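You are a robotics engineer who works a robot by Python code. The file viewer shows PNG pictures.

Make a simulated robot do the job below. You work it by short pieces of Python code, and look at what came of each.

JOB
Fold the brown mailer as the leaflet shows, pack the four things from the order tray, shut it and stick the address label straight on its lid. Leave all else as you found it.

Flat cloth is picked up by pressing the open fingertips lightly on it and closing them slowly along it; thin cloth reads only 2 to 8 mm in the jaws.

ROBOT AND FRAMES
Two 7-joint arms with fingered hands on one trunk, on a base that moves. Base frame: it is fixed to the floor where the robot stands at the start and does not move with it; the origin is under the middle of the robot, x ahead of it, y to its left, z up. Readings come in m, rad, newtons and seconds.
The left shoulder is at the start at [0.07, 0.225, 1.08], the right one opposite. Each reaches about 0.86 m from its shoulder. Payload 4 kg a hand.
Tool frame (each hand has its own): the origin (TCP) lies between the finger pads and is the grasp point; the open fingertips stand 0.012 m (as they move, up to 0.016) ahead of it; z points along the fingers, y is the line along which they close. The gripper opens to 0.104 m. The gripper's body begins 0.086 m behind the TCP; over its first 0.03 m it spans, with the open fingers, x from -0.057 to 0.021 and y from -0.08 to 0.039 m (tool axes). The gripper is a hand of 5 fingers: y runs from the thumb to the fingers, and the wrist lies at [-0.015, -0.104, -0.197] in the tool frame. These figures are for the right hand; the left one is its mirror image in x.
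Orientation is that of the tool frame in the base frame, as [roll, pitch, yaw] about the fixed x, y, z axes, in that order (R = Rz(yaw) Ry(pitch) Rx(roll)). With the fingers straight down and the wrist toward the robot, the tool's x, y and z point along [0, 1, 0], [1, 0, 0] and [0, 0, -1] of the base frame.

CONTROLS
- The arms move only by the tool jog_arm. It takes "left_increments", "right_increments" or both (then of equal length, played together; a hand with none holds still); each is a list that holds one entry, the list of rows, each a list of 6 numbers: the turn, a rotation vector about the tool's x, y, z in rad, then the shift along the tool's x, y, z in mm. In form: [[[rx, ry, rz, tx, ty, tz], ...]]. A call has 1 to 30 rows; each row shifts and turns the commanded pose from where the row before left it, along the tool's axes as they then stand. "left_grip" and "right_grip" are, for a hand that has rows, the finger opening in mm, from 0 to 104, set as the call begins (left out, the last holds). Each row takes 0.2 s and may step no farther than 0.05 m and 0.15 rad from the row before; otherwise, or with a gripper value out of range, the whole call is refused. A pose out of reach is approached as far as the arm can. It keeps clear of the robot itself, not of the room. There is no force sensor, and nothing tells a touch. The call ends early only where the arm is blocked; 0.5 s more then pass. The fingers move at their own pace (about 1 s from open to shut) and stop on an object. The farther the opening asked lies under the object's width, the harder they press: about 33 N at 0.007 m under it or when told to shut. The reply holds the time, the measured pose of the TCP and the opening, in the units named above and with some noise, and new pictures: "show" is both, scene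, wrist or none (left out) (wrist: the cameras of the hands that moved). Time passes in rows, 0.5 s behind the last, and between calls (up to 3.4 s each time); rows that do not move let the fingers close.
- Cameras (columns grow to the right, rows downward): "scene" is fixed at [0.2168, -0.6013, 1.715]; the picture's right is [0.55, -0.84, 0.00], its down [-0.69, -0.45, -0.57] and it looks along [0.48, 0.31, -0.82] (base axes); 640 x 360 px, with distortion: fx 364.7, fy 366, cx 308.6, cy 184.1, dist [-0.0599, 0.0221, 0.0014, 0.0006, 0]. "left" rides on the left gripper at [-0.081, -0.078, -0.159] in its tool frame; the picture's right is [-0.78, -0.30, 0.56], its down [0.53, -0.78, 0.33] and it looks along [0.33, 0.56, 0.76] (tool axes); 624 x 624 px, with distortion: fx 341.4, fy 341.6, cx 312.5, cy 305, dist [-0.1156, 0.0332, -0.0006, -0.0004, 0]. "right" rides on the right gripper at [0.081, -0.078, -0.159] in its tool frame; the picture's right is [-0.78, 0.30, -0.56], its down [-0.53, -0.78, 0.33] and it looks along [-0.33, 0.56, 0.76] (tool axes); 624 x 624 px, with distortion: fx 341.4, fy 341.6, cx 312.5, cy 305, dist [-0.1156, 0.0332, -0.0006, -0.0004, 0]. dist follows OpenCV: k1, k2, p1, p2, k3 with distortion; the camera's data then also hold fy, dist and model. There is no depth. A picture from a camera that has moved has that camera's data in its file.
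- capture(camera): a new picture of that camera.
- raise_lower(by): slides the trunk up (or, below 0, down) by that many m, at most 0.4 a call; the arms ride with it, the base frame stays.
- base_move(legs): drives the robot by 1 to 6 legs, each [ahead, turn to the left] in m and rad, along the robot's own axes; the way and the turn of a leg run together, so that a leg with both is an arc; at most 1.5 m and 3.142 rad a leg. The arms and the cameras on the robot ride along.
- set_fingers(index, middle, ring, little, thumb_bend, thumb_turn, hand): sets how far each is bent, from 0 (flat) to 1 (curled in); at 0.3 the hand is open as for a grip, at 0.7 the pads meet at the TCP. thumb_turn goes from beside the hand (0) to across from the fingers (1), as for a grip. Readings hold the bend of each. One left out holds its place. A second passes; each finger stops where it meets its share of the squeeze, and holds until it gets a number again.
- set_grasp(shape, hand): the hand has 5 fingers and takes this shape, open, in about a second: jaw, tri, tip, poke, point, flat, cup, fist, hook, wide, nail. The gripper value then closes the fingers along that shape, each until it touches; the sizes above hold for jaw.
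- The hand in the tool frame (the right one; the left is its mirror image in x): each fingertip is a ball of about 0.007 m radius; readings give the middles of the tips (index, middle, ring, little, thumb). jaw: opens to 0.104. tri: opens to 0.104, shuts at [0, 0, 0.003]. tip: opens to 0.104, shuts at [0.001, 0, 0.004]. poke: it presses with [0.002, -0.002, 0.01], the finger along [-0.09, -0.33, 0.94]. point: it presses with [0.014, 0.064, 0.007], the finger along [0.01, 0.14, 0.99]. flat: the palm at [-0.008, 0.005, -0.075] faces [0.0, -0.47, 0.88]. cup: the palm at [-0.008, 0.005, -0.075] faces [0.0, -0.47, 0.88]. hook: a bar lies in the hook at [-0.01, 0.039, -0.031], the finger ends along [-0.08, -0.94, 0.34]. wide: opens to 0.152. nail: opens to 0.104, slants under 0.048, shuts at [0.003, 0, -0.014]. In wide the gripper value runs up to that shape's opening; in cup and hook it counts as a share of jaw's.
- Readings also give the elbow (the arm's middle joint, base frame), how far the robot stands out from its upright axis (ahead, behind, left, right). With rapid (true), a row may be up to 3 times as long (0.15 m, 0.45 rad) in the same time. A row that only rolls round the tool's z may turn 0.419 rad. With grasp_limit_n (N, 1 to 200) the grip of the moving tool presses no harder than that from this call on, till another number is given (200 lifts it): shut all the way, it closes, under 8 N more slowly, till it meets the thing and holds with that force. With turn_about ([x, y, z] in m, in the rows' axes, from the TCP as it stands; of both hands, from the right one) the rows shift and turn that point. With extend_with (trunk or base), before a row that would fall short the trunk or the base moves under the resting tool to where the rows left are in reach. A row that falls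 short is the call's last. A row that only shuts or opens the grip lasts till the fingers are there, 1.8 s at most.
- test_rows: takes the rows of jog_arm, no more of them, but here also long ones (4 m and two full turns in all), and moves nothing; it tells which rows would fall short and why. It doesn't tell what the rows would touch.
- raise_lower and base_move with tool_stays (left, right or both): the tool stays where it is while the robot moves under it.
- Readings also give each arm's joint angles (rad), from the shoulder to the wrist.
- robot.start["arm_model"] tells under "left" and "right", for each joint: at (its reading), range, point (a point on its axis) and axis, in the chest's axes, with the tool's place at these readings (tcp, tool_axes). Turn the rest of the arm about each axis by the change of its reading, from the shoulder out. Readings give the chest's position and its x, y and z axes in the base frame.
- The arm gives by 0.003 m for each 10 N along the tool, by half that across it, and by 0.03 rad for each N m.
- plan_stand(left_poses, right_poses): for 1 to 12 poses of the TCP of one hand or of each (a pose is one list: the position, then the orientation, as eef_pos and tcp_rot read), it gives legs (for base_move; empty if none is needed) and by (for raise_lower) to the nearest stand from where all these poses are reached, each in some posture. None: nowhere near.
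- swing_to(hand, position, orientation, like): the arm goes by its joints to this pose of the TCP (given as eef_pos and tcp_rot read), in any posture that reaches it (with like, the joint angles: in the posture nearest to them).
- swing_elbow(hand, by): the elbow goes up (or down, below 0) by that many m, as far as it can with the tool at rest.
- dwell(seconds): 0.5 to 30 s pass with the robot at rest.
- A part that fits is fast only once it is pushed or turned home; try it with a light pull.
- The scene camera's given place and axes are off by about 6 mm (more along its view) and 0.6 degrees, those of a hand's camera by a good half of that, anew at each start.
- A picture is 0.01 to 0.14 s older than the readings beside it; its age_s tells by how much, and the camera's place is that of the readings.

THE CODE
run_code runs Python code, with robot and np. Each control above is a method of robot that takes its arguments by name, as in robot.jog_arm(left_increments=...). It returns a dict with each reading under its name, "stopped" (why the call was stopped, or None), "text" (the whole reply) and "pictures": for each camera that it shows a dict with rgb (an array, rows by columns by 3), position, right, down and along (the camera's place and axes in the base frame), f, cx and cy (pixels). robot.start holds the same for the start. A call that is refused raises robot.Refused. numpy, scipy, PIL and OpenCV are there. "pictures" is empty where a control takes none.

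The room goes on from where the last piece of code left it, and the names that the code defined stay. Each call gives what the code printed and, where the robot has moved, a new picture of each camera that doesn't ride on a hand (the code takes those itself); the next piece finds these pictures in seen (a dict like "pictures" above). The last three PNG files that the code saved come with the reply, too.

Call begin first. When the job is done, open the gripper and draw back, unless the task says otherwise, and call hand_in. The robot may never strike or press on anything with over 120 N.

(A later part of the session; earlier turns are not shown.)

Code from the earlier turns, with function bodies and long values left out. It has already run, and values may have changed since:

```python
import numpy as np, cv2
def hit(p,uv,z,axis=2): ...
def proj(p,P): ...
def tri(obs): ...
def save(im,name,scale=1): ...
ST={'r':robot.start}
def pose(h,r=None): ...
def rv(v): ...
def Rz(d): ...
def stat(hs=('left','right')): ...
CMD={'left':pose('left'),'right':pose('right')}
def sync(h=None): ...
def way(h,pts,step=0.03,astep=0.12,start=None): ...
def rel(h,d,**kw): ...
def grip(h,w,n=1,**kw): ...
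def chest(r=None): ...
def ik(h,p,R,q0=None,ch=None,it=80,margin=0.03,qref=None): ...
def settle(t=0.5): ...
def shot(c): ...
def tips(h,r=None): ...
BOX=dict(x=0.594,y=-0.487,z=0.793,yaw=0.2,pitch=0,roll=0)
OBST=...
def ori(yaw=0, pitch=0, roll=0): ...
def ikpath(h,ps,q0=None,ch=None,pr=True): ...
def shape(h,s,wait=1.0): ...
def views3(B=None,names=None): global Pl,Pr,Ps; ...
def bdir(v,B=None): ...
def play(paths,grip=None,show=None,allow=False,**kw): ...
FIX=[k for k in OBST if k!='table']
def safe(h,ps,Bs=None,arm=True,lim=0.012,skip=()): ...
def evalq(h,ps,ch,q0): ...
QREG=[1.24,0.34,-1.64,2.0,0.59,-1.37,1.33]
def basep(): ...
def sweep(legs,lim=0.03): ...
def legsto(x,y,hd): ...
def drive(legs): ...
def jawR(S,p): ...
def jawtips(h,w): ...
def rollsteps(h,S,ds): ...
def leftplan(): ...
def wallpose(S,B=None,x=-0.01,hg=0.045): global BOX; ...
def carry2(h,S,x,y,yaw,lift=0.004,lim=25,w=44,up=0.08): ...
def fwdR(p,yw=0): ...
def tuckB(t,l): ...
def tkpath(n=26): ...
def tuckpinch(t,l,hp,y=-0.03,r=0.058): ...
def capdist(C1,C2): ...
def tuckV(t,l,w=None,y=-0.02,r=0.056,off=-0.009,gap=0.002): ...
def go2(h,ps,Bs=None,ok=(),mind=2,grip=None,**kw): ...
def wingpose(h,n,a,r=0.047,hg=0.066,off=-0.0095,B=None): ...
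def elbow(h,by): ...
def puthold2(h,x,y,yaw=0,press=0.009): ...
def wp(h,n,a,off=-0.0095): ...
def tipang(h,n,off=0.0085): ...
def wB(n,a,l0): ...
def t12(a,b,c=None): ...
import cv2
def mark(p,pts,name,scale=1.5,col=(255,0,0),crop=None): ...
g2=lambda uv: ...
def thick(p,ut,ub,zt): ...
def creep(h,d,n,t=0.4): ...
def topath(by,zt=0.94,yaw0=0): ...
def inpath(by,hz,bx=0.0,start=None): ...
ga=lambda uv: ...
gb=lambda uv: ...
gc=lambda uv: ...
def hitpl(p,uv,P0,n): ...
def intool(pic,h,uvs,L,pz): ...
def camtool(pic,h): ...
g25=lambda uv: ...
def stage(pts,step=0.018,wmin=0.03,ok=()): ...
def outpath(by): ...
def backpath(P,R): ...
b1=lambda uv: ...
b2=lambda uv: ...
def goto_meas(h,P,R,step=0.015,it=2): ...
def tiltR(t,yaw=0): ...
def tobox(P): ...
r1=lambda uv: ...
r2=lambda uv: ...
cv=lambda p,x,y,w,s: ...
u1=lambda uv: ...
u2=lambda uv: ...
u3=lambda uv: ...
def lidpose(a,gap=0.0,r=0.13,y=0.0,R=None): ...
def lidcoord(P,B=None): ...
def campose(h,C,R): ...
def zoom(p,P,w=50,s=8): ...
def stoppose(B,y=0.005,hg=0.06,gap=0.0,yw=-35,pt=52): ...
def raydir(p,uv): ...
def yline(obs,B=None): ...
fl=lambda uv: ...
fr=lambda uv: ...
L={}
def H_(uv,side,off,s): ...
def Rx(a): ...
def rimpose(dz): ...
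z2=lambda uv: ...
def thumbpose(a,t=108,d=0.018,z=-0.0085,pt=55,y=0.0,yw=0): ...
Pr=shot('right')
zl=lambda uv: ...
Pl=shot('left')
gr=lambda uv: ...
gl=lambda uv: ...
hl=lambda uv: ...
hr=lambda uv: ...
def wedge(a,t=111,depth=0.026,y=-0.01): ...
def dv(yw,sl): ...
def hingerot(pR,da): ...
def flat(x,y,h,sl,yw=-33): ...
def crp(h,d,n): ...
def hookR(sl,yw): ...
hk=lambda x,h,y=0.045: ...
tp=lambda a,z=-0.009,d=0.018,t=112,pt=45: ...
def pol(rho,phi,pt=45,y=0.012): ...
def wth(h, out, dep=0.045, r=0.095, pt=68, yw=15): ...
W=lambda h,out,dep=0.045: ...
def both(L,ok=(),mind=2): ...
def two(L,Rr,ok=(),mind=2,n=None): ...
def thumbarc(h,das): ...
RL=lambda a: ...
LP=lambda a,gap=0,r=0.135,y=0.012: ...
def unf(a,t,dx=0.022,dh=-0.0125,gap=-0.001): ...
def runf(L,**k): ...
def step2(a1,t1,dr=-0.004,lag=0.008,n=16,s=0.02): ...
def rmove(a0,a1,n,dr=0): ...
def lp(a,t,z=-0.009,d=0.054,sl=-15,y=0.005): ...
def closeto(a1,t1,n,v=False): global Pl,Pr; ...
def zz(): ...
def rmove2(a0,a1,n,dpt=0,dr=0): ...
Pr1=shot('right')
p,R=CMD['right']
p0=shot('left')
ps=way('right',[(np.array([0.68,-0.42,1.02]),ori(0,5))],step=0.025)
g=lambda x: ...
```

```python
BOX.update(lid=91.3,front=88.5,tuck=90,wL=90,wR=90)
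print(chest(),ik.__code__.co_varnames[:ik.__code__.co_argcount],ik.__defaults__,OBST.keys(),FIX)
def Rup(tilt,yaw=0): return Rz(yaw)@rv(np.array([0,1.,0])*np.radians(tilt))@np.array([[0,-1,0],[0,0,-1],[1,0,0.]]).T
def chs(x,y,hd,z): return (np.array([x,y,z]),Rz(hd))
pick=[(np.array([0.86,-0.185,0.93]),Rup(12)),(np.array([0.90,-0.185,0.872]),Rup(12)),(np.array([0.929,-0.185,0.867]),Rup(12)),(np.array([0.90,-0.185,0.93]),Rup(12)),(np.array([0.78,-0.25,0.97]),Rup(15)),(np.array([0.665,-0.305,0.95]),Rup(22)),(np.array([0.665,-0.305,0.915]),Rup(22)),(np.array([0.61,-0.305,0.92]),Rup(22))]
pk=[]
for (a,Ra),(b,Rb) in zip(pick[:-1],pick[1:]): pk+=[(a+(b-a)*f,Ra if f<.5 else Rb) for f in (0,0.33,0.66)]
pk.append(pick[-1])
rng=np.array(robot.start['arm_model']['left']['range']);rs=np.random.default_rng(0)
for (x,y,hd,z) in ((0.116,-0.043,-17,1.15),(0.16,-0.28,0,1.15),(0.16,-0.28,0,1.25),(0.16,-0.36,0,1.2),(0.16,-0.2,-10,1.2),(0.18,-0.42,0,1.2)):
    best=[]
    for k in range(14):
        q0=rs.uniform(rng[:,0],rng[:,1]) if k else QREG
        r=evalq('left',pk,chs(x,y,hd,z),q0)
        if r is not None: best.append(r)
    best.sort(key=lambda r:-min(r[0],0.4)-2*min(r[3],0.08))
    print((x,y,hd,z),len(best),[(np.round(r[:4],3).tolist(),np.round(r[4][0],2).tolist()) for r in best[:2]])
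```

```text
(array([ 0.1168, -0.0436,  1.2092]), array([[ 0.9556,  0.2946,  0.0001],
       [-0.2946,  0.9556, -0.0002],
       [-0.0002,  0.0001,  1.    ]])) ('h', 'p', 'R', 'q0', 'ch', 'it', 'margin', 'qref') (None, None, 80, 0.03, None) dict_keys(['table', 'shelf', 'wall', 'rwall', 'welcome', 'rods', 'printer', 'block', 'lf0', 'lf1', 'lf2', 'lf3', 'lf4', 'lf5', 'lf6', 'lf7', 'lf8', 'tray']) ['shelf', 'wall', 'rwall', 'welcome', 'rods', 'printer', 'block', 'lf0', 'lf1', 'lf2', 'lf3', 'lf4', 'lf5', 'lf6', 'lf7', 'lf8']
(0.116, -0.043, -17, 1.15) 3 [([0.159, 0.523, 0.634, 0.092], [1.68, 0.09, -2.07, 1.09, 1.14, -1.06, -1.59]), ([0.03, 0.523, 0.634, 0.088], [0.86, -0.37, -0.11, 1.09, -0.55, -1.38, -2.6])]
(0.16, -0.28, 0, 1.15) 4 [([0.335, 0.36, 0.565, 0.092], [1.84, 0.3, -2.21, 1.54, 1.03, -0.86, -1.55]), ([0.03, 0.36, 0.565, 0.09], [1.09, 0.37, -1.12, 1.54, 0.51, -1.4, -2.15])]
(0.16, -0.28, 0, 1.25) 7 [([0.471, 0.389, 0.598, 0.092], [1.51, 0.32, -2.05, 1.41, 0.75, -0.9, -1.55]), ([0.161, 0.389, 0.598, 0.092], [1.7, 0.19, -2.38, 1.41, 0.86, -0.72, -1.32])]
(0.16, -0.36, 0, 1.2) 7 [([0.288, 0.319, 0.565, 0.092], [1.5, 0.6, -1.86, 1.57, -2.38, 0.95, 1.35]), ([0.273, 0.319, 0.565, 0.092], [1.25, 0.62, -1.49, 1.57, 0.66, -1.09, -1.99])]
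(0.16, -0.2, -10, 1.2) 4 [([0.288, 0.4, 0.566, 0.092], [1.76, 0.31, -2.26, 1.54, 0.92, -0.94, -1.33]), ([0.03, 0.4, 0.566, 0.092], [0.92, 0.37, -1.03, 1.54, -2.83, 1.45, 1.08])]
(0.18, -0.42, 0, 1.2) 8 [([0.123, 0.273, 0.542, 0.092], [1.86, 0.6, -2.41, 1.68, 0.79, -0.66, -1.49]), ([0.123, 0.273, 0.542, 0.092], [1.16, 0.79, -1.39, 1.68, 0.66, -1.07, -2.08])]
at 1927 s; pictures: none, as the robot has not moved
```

```python
sync()
p,R=CMD['left']
ps=way('left',[(p+[-0.02,0.02,0.08],R),(np.array([0.56,-0.10,1.02]),ori(-25,50)),(np.array([0.62,0.0,1.06]),ori(-20,45))],step=0.025)
go2('left',ps,mind=4);settle()
shape('left','jaw');grip('left',40,grasp_limit_n=15)
ps=way('right',[(np.array([0.56,-0.50,1.06]),ori(-10,40))],step=0.025);go2('right',ps,mind=4,grip=40);settle()
stat()
L=legsto(0.16,-0.28,0);print(L,sweep(L))
```

```text
left near: {}
left left hand would fall short: row 14, 15, 16, 17, 18 (row 14: joint 4 at its end (1 is at the shoulder); short by 0.027 m and 0.017 rad; the last pose is in reach with the trunk moved by 0.1 m; with extend_with the robot looks for a place from which the rows are in reach)
Traceback (most recent call last):
  File "code327", line 4, in <module>
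    go2('left',ps,mind=4);settle()
    ~~~^^^^^^^^^^^^^^^^^^
  File "code139", line 4, in go2
    w=safe(h,ps,Bs)
  File "code65", line 13, in safe
    if bad or not ok: raise RuntimeError('not safe %s'%bad)
                      ^^^^^^^^^^^^^^^^^^^^^^^^^^^^^^^^^^^^^
RuntimeError: not safe []
at 1927 s; pictures: scene
```

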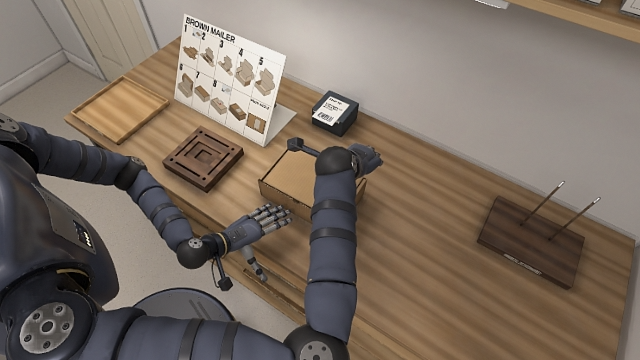

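```python
p,R=CMD['left']
ps=way('right',[(np.array([0.56,-0.52,1.06]),ori(-10,40))],step=0.025);go2('right',ps,mind=4,grip=40);settle()
ps=way('left',[(p+[-0.01,0.01,0.09],R),(np.array([0.60,-0.21,1.0]),ori(-25,50)),(np.array([0.66,-0.12,1.04]),ori(-20,45))],step=0.025)
go2('left',ps,mind=4);settle()
shape('left','jaw');grip('left',40,grasp_limit_n=15);settle()
stat()
L=legsto(0.16,-0.28,0);print(L,sweep(L))
```

```text
right near: {}
right every row is in reach
right at [ 0.5571 -0.5212  1.0593] err mm [-2.9 -1.2 -0.7] deg [-0.1  0.1 -0.2] w 0.0396
left near: {}
left every row is in reach
left at [ 0.6593 -0.1168  1.0405] err mm [-0.7  3.2  0.5] deg [ 0.2 -0.1 -0.1] w 0.1511
left at [ 0.6594 -0.1166  1.0409] err mm [-0.6  3.4  0.9] deg [ 0.2 -0.3 -0.2] w 0.0405
left [ 0.6594 -0.1166  1.0409] [ 2.352 -0.005  1.219] w 0.04 q [ 0.878  0.67  -1.248  2.295 -0.328 -1.459  1.312] elb [0.5097, 0.2722, 1.0434]
right [ 0.5587 -0.5222  1.0604] [2.445 0.002 1.392] w 0.0396 q [ 1.089  1.485 -1.297  2.189  0.047 -0.583  1.482] elb [0.063, -0.6042, 1.1911]
t 1937.6 base [0.1161, -0.0429, -0.297] chest [0.1166, -0.0429, 1.2106]
[[0.0, -1.0907157155373572], [0.24112988201382263, 0.0], [0.0, 1.3877157155373574]] {}
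at 1938 s; pictures: scene
```

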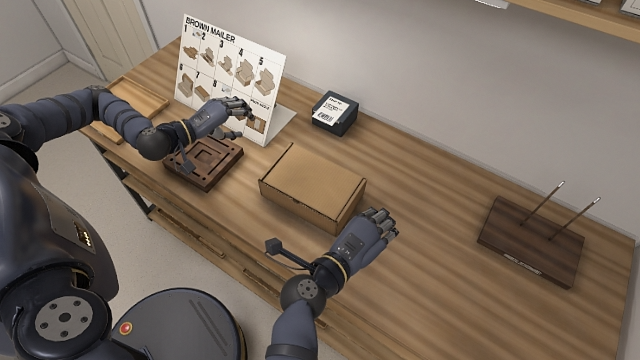

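```python
sync()
ps=way('left',[(np.array([0.70,-0.03,0.96]),ori(-5,12))],step=0.025)
go2('left',ps,mind=6);settle(1.0)
Pq=shot('left');save(cv2.resize(Pq['rgb'],None,fx=2,fy=2,interpolation=cv2.INTER_CUBIC),'zz.png')
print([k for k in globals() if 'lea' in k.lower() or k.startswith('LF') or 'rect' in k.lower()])
```

```text
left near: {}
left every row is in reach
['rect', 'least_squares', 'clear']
at 1940 s; pictures: scene, zz.png
```

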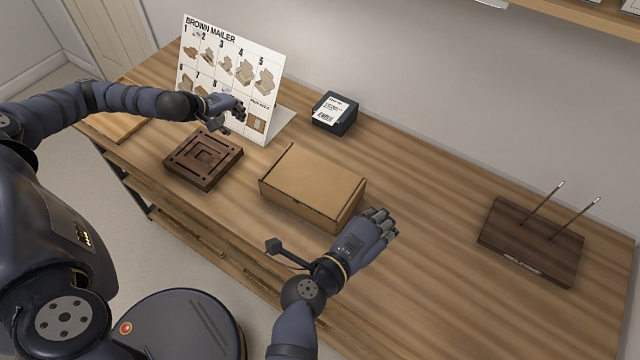

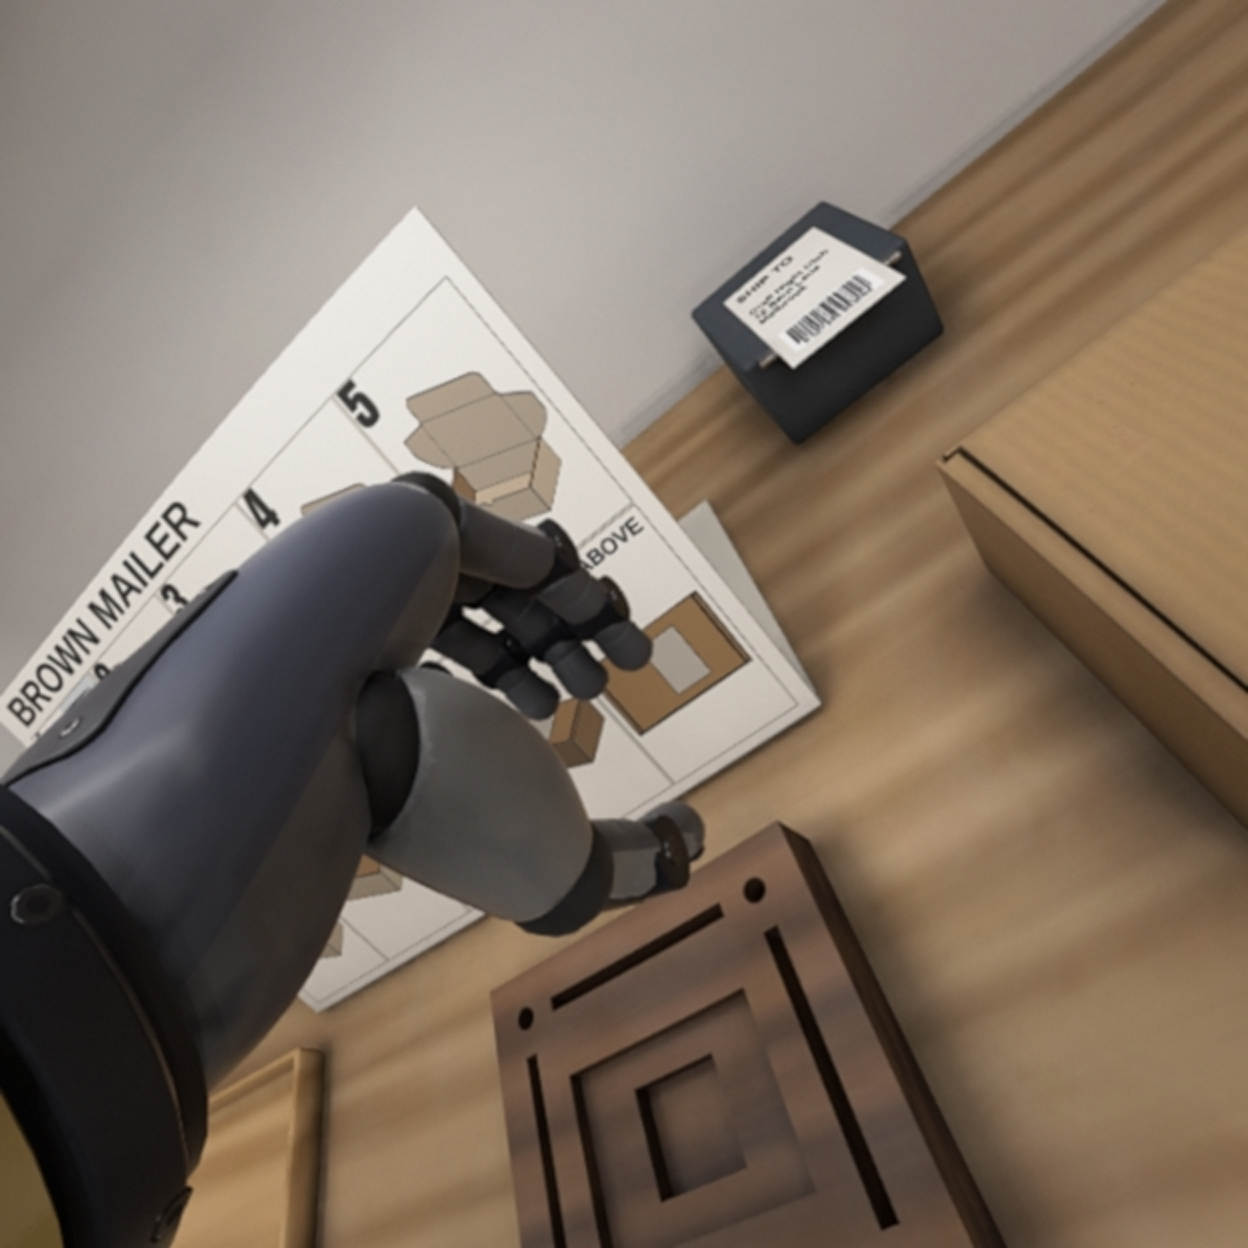

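```python
import inspect
stat(); print(OBST); print(BOX); print(basep())
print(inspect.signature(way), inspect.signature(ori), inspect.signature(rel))
ps=way('left',[(np.array([0.69,-0.05,1.0]),ori(-10,25)),(np.array([0.66,-0.12,1.04]),ori(-20,45))])
go2('left',ps); settle(); stat()
p=shot('left'); save(p['rgb'],'l.png',1.5)
```

```text
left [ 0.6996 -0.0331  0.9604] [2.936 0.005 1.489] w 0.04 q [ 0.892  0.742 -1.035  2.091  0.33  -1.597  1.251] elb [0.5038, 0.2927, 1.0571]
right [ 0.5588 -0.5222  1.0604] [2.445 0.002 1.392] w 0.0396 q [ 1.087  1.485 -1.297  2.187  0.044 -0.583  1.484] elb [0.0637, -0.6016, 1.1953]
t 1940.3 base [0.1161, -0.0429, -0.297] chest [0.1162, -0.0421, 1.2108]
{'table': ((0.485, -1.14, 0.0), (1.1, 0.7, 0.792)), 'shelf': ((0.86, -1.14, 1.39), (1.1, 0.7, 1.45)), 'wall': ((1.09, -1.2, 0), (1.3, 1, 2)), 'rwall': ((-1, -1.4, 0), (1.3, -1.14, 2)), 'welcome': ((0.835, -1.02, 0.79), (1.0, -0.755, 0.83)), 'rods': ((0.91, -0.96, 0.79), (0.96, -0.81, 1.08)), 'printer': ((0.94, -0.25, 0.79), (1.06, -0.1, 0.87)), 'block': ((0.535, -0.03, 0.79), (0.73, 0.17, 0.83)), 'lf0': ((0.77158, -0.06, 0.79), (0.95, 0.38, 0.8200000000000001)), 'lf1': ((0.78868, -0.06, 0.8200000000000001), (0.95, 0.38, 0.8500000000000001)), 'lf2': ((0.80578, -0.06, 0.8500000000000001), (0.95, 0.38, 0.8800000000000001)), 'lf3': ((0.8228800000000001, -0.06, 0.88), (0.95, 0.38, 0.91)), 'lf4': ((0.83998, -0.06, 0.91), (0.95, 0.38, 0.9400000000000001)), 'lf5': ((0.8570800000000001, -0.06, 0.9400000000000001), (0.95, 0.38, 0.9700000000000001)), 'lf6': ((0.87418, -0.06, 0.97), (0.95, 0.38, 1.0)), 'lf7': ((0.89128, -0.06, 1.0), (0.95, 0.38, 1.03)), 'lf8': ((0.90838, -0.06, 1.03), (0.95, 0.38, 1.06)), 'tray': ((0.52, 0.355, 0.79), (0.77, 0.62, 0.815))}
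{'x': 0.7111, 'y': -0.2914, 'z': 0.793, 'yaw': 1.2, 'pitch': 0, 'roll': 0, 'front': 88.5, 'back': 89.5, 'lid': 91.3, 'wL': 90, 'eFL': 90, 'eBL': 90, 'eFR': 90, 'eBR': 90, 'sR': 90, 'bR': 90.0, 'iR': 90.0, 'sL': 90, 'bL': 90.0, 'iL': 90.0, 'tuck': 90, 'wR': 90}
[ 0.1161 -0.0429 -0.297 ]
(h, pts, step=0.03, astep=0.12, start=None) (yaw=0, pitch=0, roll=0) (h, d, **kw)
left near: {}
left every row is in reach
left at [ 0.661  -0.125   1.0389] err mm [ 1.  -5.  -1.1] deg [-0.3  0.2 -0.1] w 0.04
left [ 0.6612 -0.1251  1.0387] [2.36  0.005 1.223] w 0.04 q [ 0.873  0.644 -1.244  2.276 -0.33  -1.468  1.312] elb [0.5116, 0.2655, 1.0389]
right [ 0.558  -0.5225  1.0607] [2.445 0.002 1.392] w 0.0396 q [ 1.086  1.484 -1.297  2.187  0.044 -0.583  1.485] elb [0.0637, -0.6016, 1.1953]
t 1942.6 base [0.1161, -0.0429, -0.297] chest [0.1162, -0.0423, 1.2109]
at 1943 s; pictures: scene, l.png
```

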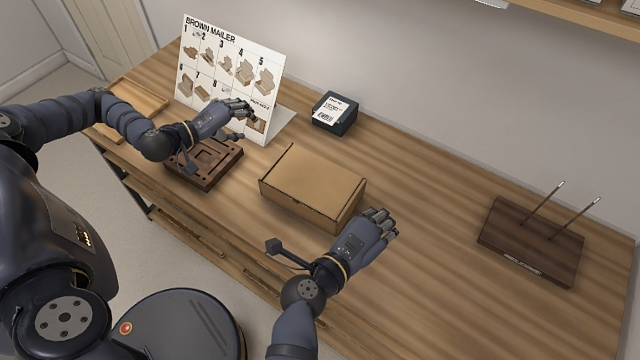

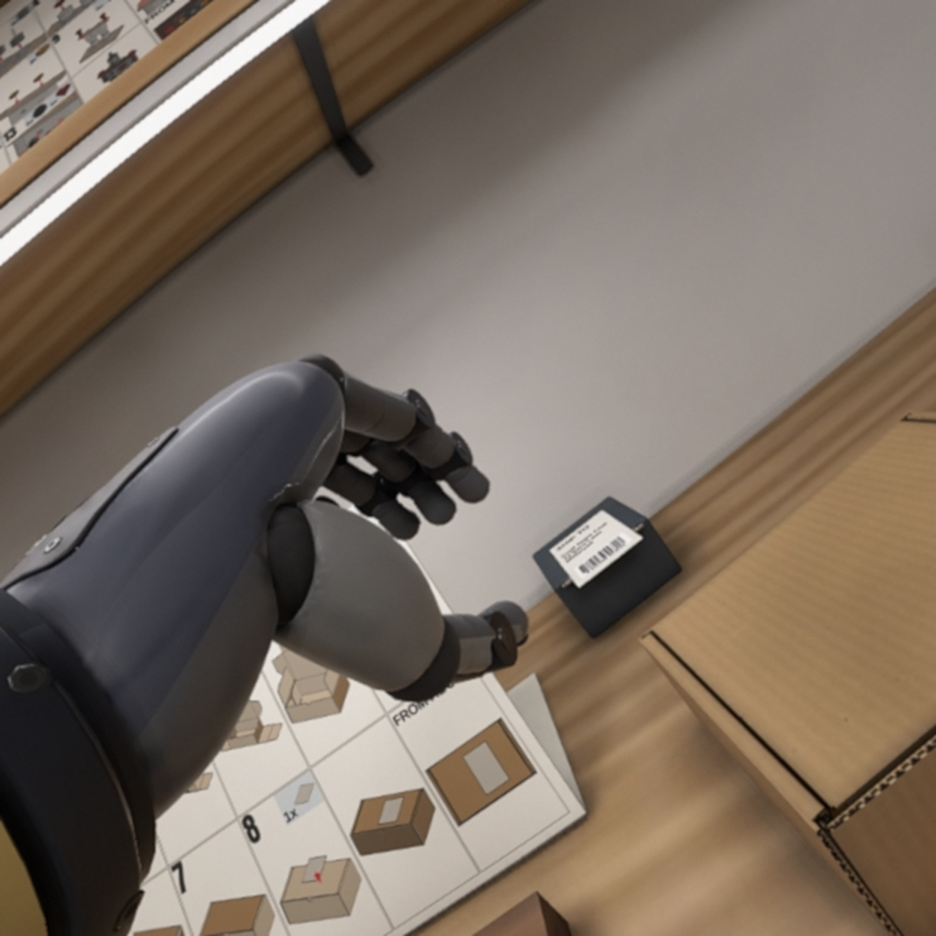

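```python
Pf=p
# leaflet plane
P0=np.array([0.78,0,0.795]);up=np.array([0.15,0,0.26]);up/=np.linalg.norm(up)
def rectpl(p,O,ex,ey,w,h,s):
    xs,ys=np.meshgrid(np.arange(int(w*s))/s,np.arange(int(h*s))/s)
    P=O+xs[...,None]*ex+ys[...,None]*ey
    U=np.array(proj(p,P.reshape(-1,3))).reshape(xs.shape+(2,)).astype(np.float32)
    return cv2.remap(p['rgb'],U[...,0],U[...,1],cv2.INTER_CUBIC)
im=rectpl(Pf,P0+up*0.16+np.array([0,0.22,0]),np.array([0,-1.,0]),-up,0.30,0.17,5000)
save(im,'lf.png')
```

```text
at 1943 s; pictures: lf.png
```

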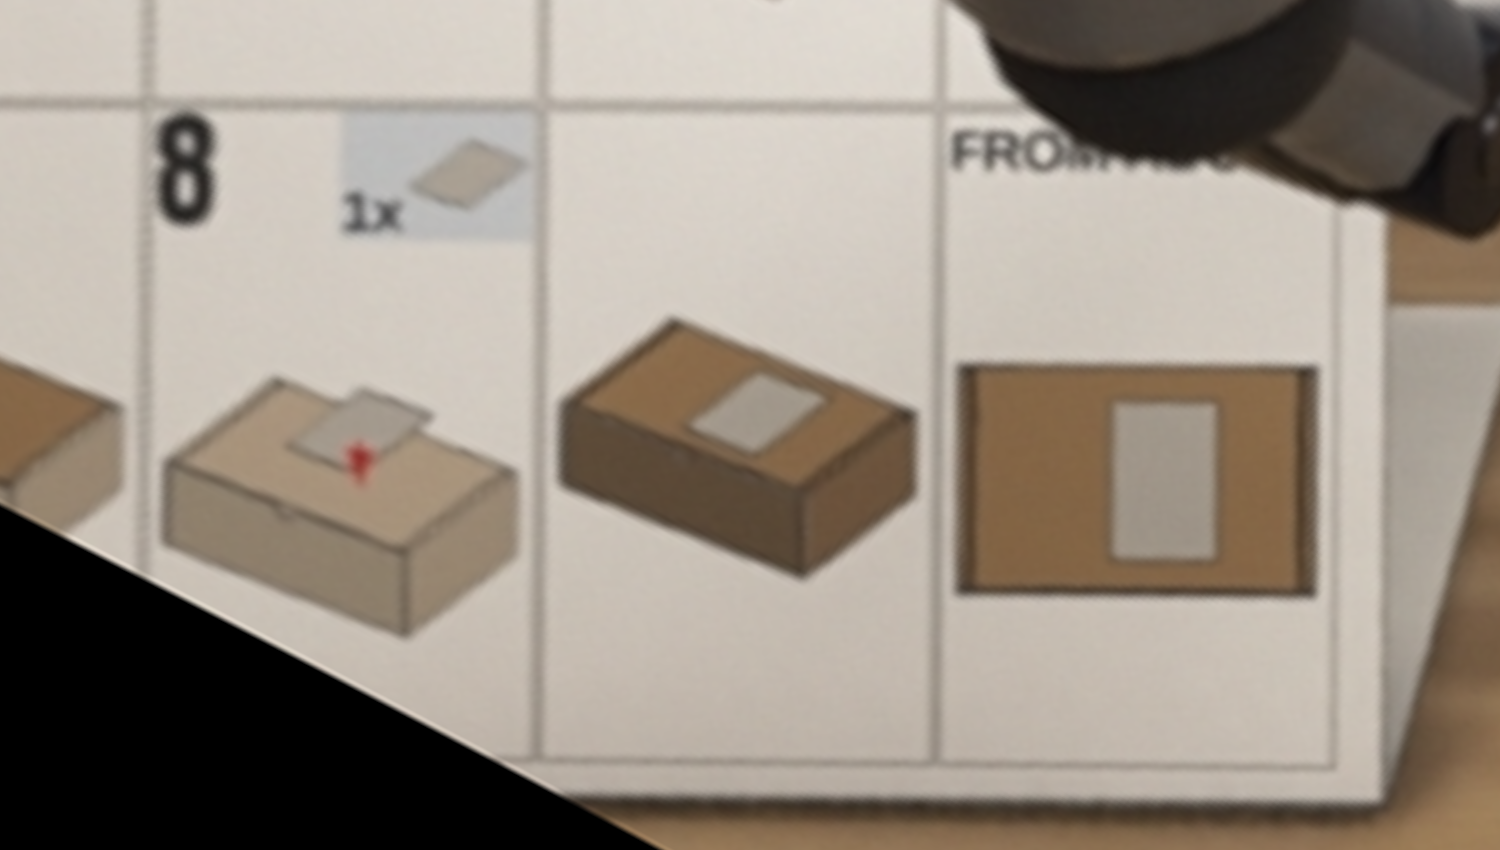

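```python
drive(legsto(0.16,-0.28,0)); stat()
```

```text
[[0.0, -1.091], [0.241, 0.0], [0.0, 1.388]] {}
None
[ 0.1573 -0.2807 -0.02  ]
left [ 0.7007 -0.2051  1.0388] [2.36  0.006 1.501] w 0.04 q [ 0.869  0.646 -1.241  2.278 -0.33  -1.466  1.311] elb [0.448, 0.1245, 1.0395]
right [ 0.712  -0.6164  1.0606] [2.445 0.001 1.674] w 0.0396 q [ 1.082  1.482 -1.293  2.187  0.04  -0.585  1.485] elb [0.2626, -0.8326, 1.1946]
t 1951.1 base [0.1573, -0.2807, -0.02] chest [0.1559, -0.2789, 1.2121]
at 1951 s; pictures: scene
```

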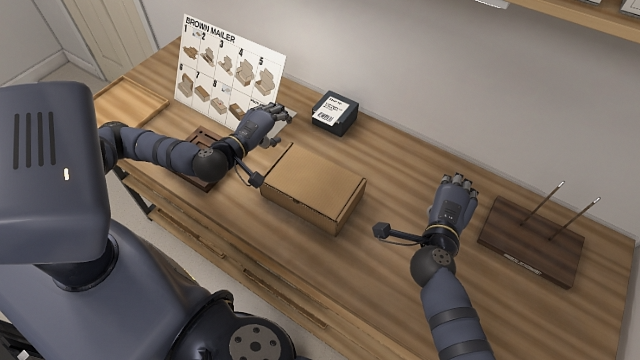

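```python
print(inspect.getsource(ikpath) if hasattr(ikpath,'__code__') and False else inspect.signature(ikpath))
from scipy.spatial.transform import Rotation as Rot
p0,R0=CMD['left']
qL=np.array(ST['r']['left_joint angles'])
for sgn in (1,-1):
    Ra=ori(0,65)
    pts=[(np.array([0.76,-0.20,1.10]),Ra)]
    for k in range(1,7):
        t=25+(15-25)*k/6
        Rk=ori(0,90-t)@rv(np.array([0,0,sgn*np.pi*k/6]))
        pts.append((np.array([0.76+0.03*k/6,-0.20,1.10-0.06*k/6]),Rk))
    print(np.round(pts[-1][1]-Rup(15),2).ravel())
    ps=way('left',pts,step=0.03,astep=0.12)
    e,m,Q=ikpath('left',ps,pr=False)
    print(sgn,len(ps),np.max(e),np.min(m));print(np.round(Q[::4],2),np.round(Q[-1],2))
```

```text
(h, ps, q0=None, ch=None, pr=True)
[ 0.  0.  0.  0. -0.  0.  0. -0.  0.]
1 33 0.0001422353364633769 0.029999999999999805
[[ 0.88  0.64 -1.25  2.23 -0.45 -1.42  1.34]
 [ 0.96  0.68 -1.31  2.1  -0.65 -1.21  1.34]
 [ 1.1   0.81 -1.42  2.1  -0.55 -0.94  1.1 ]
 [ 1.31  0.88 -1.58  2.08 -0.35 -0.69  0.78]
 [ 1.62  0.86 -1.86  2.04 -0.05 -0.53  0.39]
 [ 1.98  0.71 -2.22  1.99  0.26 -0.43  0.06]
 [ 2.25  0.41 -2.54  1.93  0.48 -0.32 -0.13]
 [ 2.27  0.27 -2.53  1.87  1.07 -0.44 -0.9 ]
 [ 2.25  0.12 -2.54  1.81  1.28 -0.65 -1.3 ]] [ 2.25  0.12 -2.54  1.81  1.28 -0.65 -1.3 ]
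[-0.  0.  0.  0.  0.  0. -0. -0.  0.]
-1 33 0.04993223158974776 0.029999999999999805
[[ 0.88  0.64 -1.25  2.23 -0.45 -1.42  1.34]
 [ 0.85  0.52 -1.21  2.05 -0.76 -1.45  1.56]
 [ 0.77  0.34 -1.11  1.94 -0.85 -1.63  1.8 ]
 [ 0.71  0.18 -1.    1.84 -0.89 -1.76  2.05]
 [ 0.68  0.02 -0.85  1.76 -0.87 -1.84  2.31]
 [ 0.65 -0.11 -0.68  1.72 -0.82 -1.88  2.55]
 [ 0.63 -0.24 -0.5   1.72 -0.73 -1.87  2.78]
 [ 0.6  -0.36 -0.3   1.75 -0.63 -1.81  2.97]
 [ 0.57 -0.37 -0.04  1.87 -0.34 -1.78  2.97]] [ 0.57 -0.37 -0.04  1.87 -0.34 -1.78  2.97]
at 1951 s; pictures: none, as the robot has not moved
```

```python
pts=[(np.array([0.76,-0.20,1.10]),ori(0,65))]
for k in range(1,7):
    t=25+(15-25)*k/6
    pts.append((np.array([0.76+0.03*k/6,-0.20,1.10-0.06*k/6]),ori(0,90-t)@rv(np.array([0,0,np.pi*k/6]))))
ps=way('left',pts,step=0.03,astep=0.12)
go2('left',ps[:17]); settle(); stat(('left',))
go2('left',ps[17:]); settle(); stat(('left',))
Pl=shot('left'); save(Pl['rgb'],'l.png',1.5)
```

```text
left near: {}
left every row is in reach
left [ 0.7721 -0.2003  1.0717] [ 2.871 -1.203  0.294] w 0.04 q [ 1.625  0.864 -1.861  2.049 -0.051 -0.541  0.391] elb [0.463, 0.178, 1.2191]
t 1955.5 base [0.1573, -0.2807, -0.02] chest [0.1554, -0.2786, 1.2118]
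left near: {}
left every row is in reach
left [ 0.7883 -0.1991  1.041 ] [-1.834  0.002 -1.569] w 0.04 q [ 2.225  0.162 -2.478  1.808  1.272 -0.716 -1.337] elb [0.5005, -0.0163, 1.3989]
t 1959.6 base [0.1573, -0.2807, -0.02] chest [0.1563, -0.2777, 1.2108]
at 1960 s; pictures: scene, l.png
```

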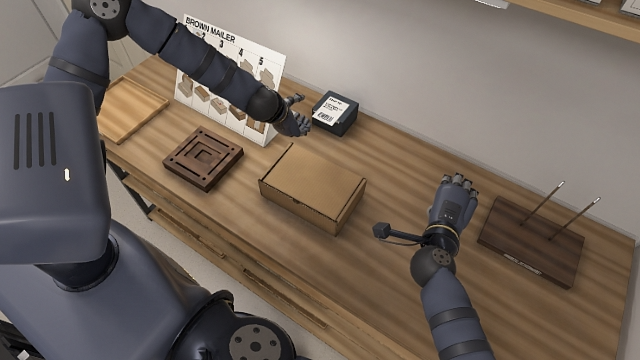

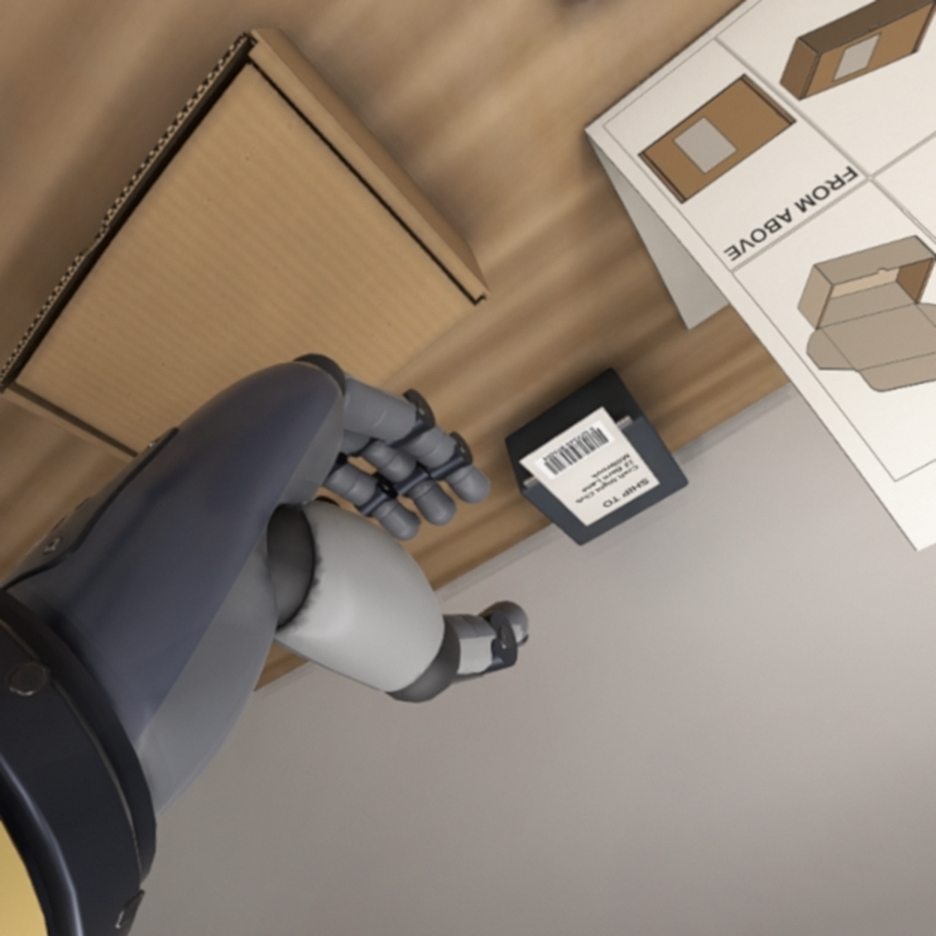

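```python
PlA=Pl
ps=way('left',[(np.array([0.85,-0.19,0.95]),Rup(15))],step=0.02)
go2('left',ps,grip=30); settle(); stat(('left',))
PlB=shot('left')
C=np.array([0.97,-0.189,0.866])
save(np.hstack([zoom(PlA,C,80,6),zoom(PlB,C,80,6)]),'l.png')
print(np.ravel(proj(PlA,C)).astype(int),np.ravel(proj(PlB,C)).astype(int))
save(PlB['rgb'],'l2.png',1.5)
```

```text
left near: {}
left every row is in reach
left [ 0.85   -0.1887  0.9511] [-1.834  0.002 -1.569] w 0.0312 q [ 1.759  0.312 -2.197  1.518  1.011 -0.869 -1.553] elb [0.5468, 0.0235, 1.2586]
t 1962.3 base [0.1573, -0.2807, -0.02] chest [0.1568, -0.2793, 1.2113]
[391 308] [378 347]
at 1962 s; pictures: scene, l.png, l2.png
```

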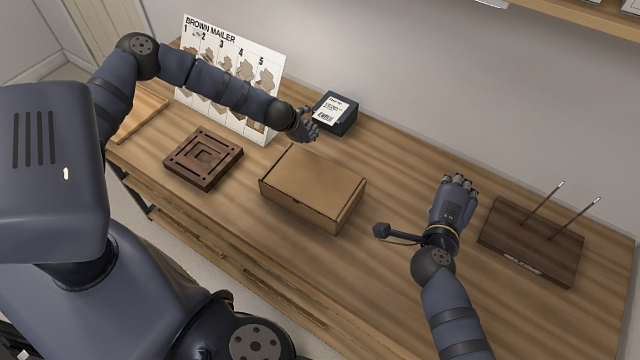

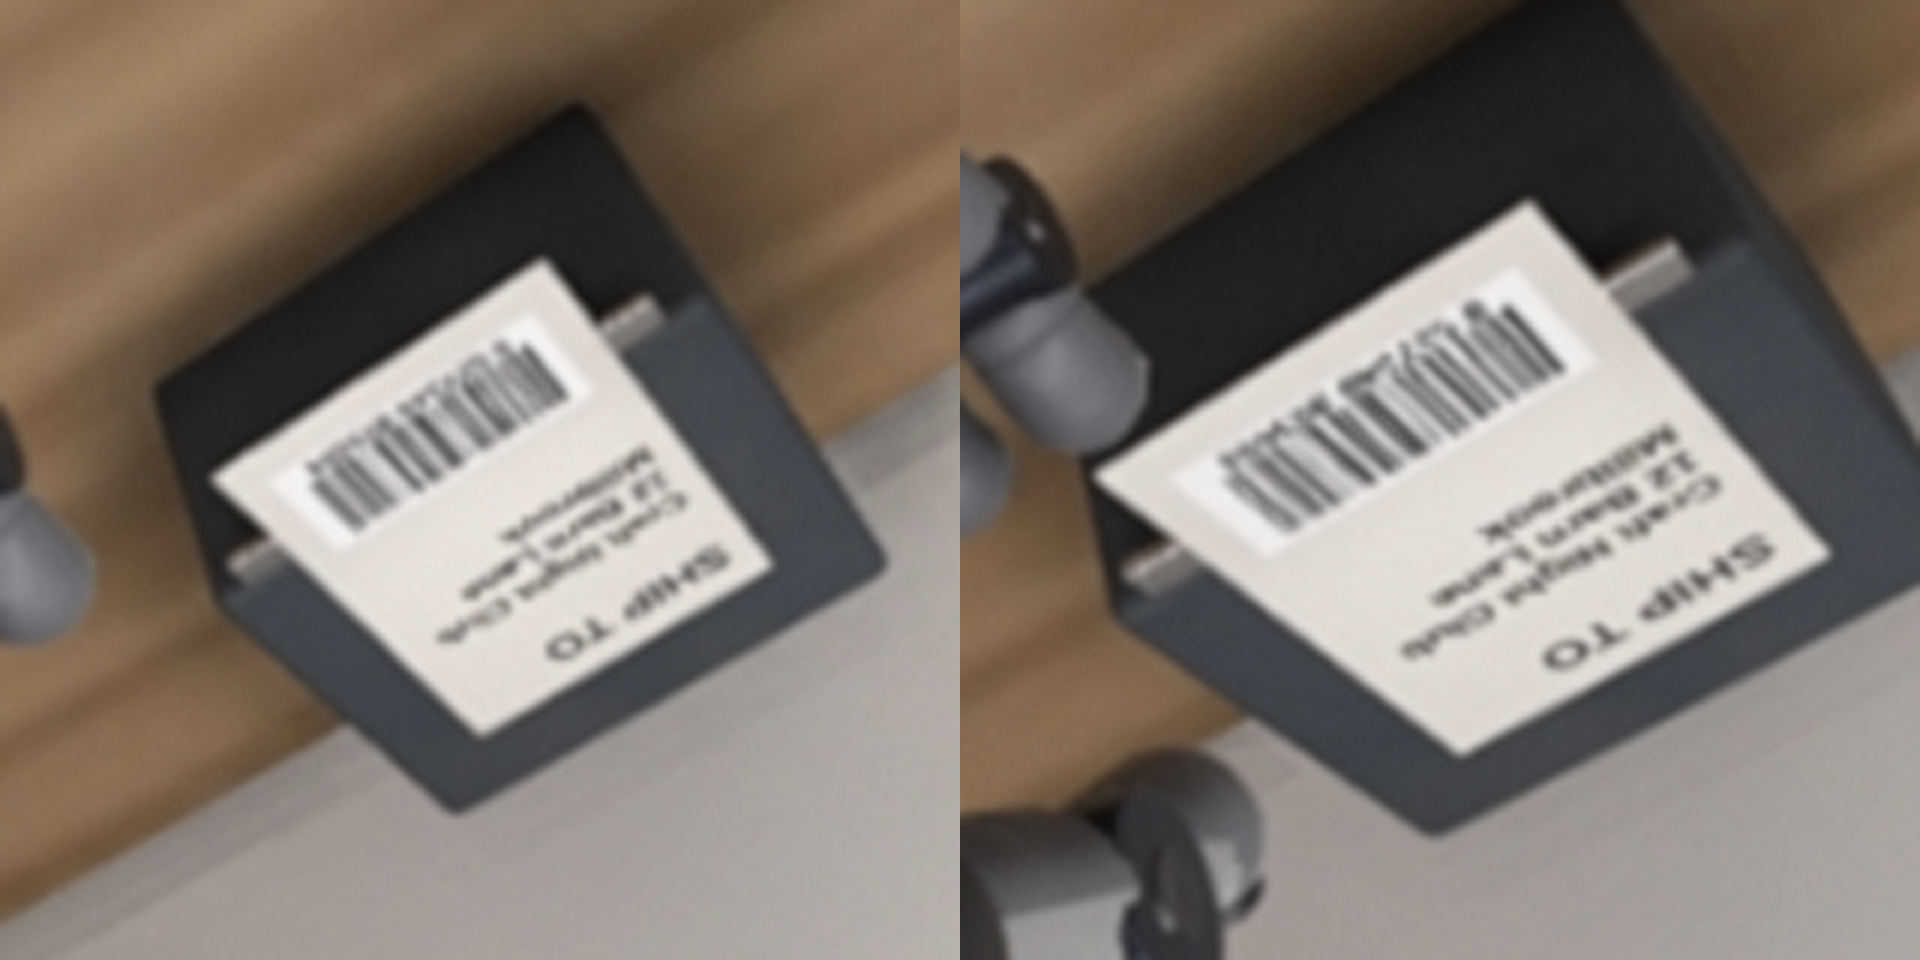

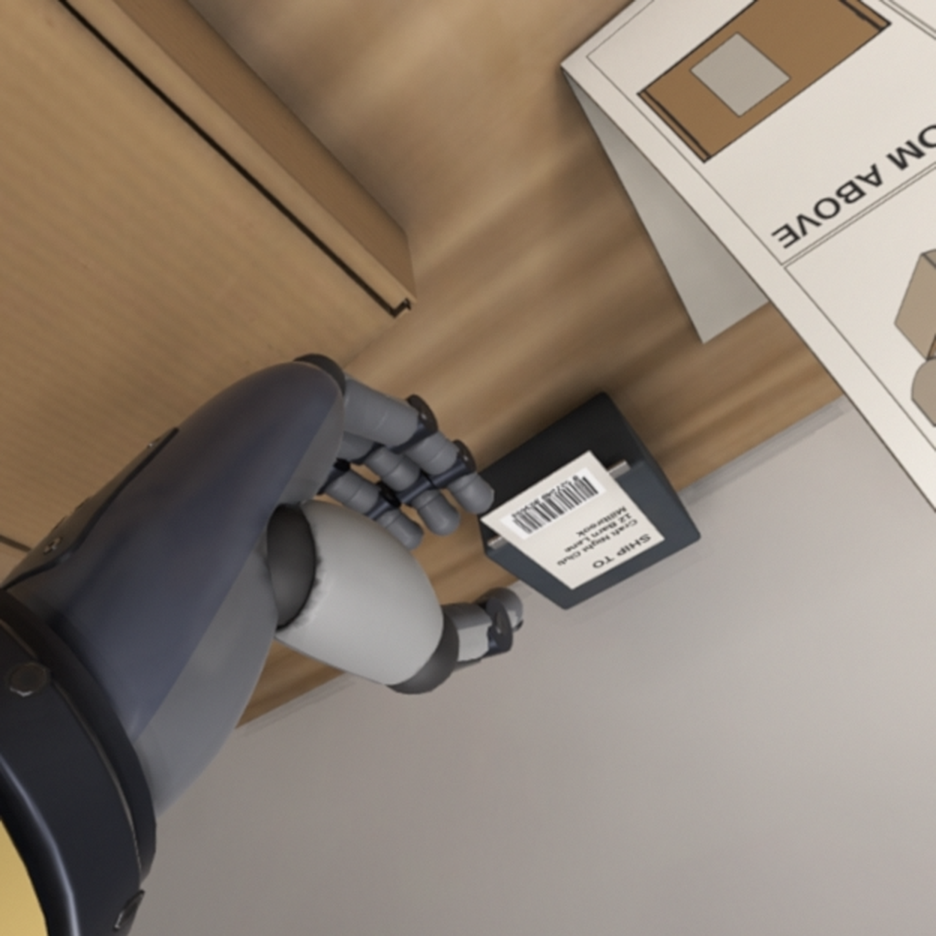

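```python
def zuv(c,X,Y,w=80,s=6): return (c[0]-w+(X+.5)/s-.5, c[1]-w+(Y+.5)/s-.5)
cA=(391,308);cB=(378,347)
A_=[zuv(cA,*u) for u in [(209,476),(543,257),(774,566),(481,740),(225,565),(648,292)]]
B_=[zuv(cB,u[0]-960,u[1]) for u in [(1093,474),(1530,198),(1833,553),(1461,757),(1120,570),(1675,240)]]
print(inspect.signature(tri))
for a,b in zip(A_,B_):
    print(np.round(hit(PlA,a,0.866),4),np.round(hit(PlB,b,0.866),4))
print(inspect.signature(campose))
ps=way('right',[(np.array([0.82,-0.55,1.0]),ori(25,35)),(np.array([0.93,-0.44,0.93]),ori(40,35))])
safe('right',ps)
```

```text
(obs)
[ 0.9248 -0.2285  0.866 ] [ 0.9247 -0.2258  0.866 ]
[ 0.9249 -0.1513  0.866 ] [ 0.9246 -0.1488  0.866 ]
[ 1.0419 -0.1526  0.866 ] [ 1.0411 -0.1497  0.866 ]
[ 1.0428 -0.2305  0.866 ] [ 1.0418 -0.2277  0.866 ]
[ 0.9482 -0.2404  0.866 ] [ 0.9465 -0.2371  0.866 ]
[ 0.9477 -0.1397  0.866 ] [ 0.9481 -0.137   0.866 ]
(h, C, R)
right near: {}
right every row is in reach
at 1962 s; pictures: scene
```

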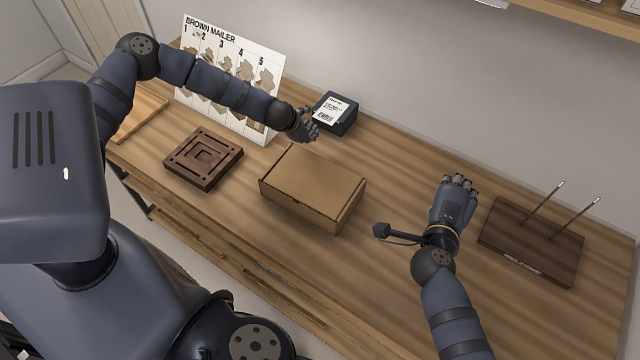

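```python
ps=way('right',[(np.array([0.80,-0.55,1.02]),ori(25,38)),(np.array([0.89,-0.42,0.94]),ori(52,38))])
go2('right',ps); settle(); stat(('right',))
Pr=shot('right'); save(Pr['rgb'],'r.png',1.5); save(zoom(Pr,C,80,6),'z.png'); print(np.ravel(proj(Pr,C)).astype(int))
```

```text
right near: {}
right every row is in reach
right [ 0.8907 -0.4215  0.938 ] [ 2.482 -0.002  2.481] w 0.0396 q [ 1.407  0.55  -1.925  0.92   0.358  0.56   1.175] elb [0.5044, -0.6655, 1.158]
t 1966.0 base [0.1573, -0.2807, -0.02] chest [0.1569, -0.2793, 1.2113]
[195 259]
at 1966 s; pictures: scene, r.png, z.png
```

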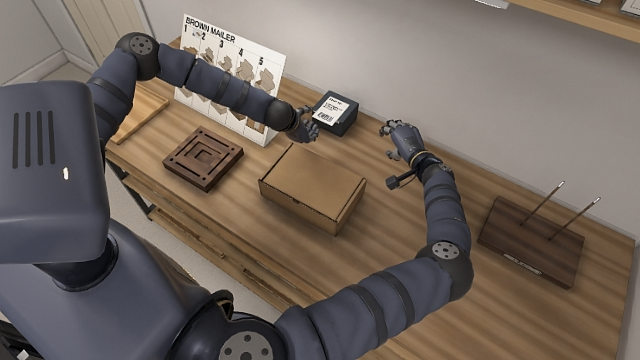

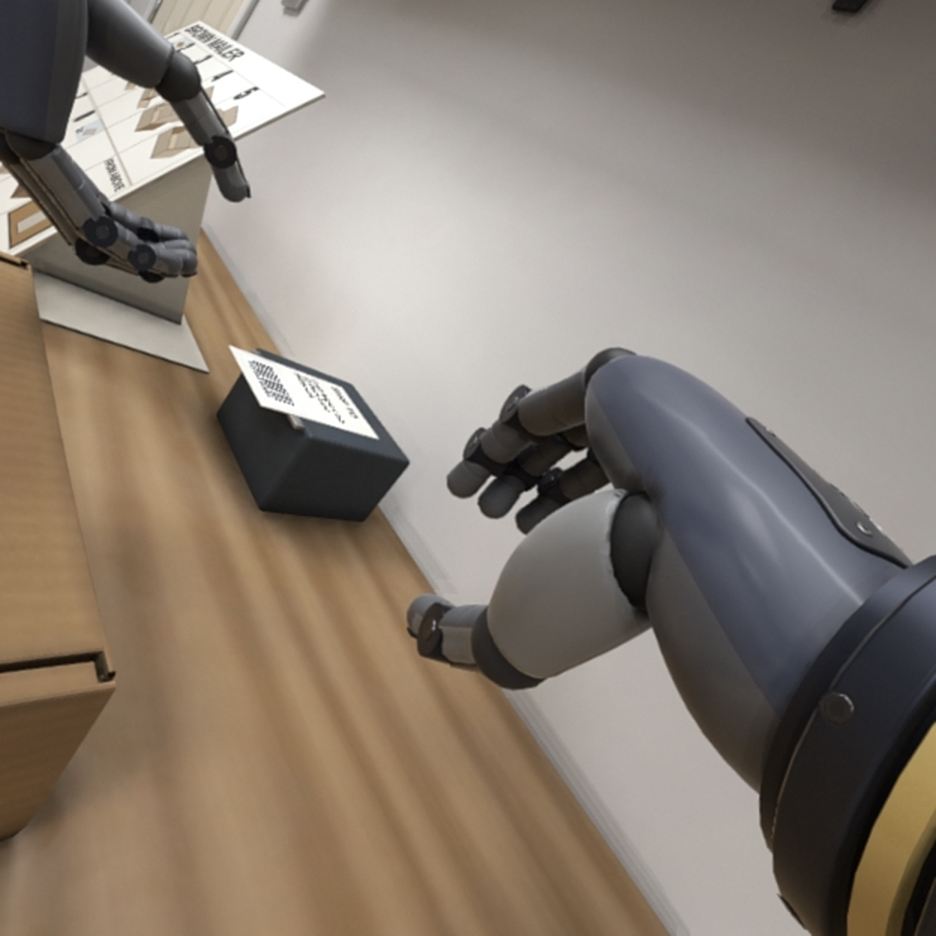

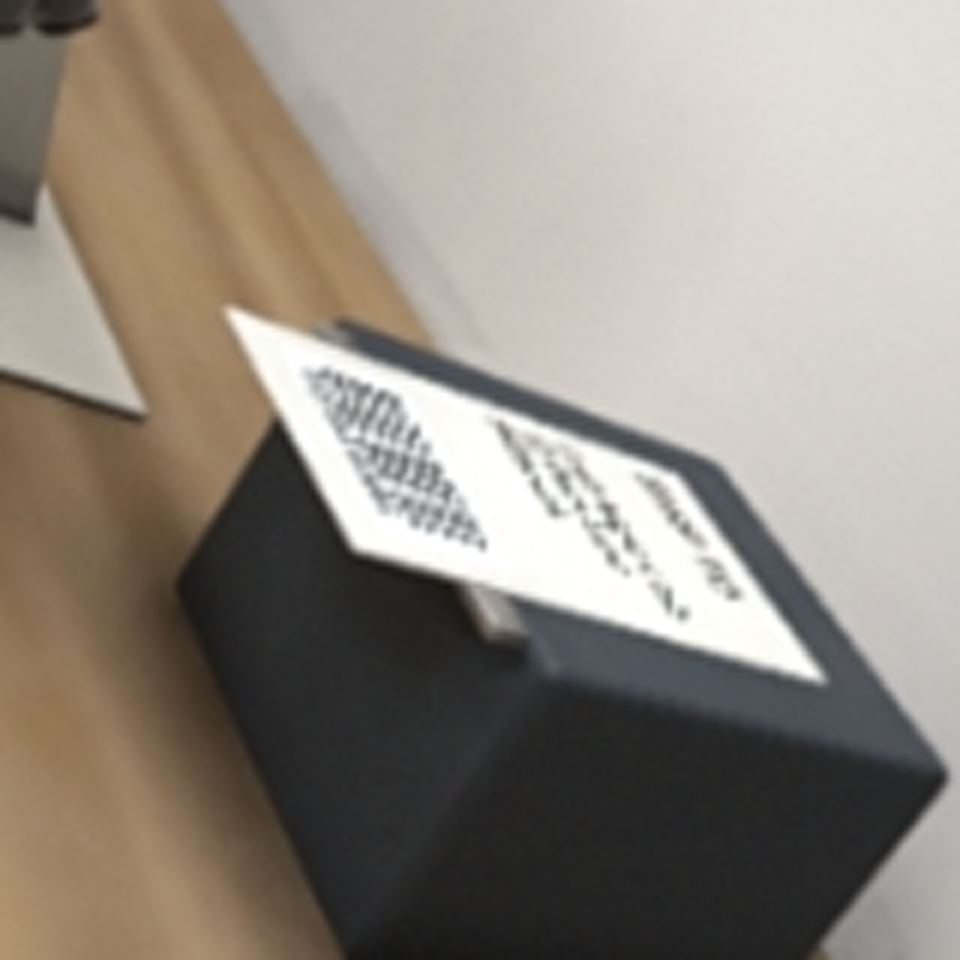

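```python
cR=(195,259)
R_=[zuv(cR,*u) for u in [(355,551),(225,306),(672,472),(829,685),(488,634),(312,328)]]
for a,b,r in zip(A_,B_,R_):
    print(tri([(PlA,a),(PlB,b),(Pr,r)]), tri([(PlB,b),(Pr,r)]))
T=tips('left');print(T.round(4))
mark(Pr,list(T),'m.png',5,crop=(0,60,220,240))
```

```text
(array([ 0.9259, -0.2277,  0.865 ]), [0.9778000377577157, 1.243447410830413, 0.27110443351581837]) (array([ 0.9264, -0.2267,  0.8647]), [0.24775918299963018, 0.23014643547698208])
(array([ 0.9262, -0.1503,  0.8651]), [1.1079559045382448, 1.5368148178719532, 0.634407001206619]) (array([ 0.9268, -0.1492,  0.8647]), [0.7166251403359735, 0.5455124052506204])
(array([ 1.0404, -0.151 ,  0.8665]), [1.2066131118919108, 1.3382744743304762, 0.3386054824021118]) (array([ 1.0412, -0.1497,  0.8658]), [0.12354533431805212, 0.09198300186884202])
(array([ 1.0407, -0.2285,  0.8668]), [1.1038976660158235, 1.0750773218530765, 0.5072909400545587]) (array([ 1.0413, -0.2275,  0.8661]), [0.17443369173518672, 0.15156781631657149])
(array([ 0.9495, -0.2398,  0.8638]), [1.1593946002820614, 1.1942368155890324, 0.5077639126304422]) (array([ 0.9497, -0.2389,  0.8631]), [0.05661719941390013, 0.05350064523453475])
(array([ 0.9514, -0.1387,  0.8627]), [1.1500612424199474, 1.478050354434454, 0.06987835461188152]) (array([ 0.9522, -0.1375,  0.8624]), [0.05205532753651697, 0.0385316264890578])
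[[ 0.849  -0.1834  0.9289]
 [ 0.8485 -0.2     0.9288]
 [ 0.844  -0.2153  0.9281]
 [ 0.8319 -0.2315  0.9297]
 [ 0.8589 -0.1884  0.9721]]
at 1966 s; pictures: m.png
```

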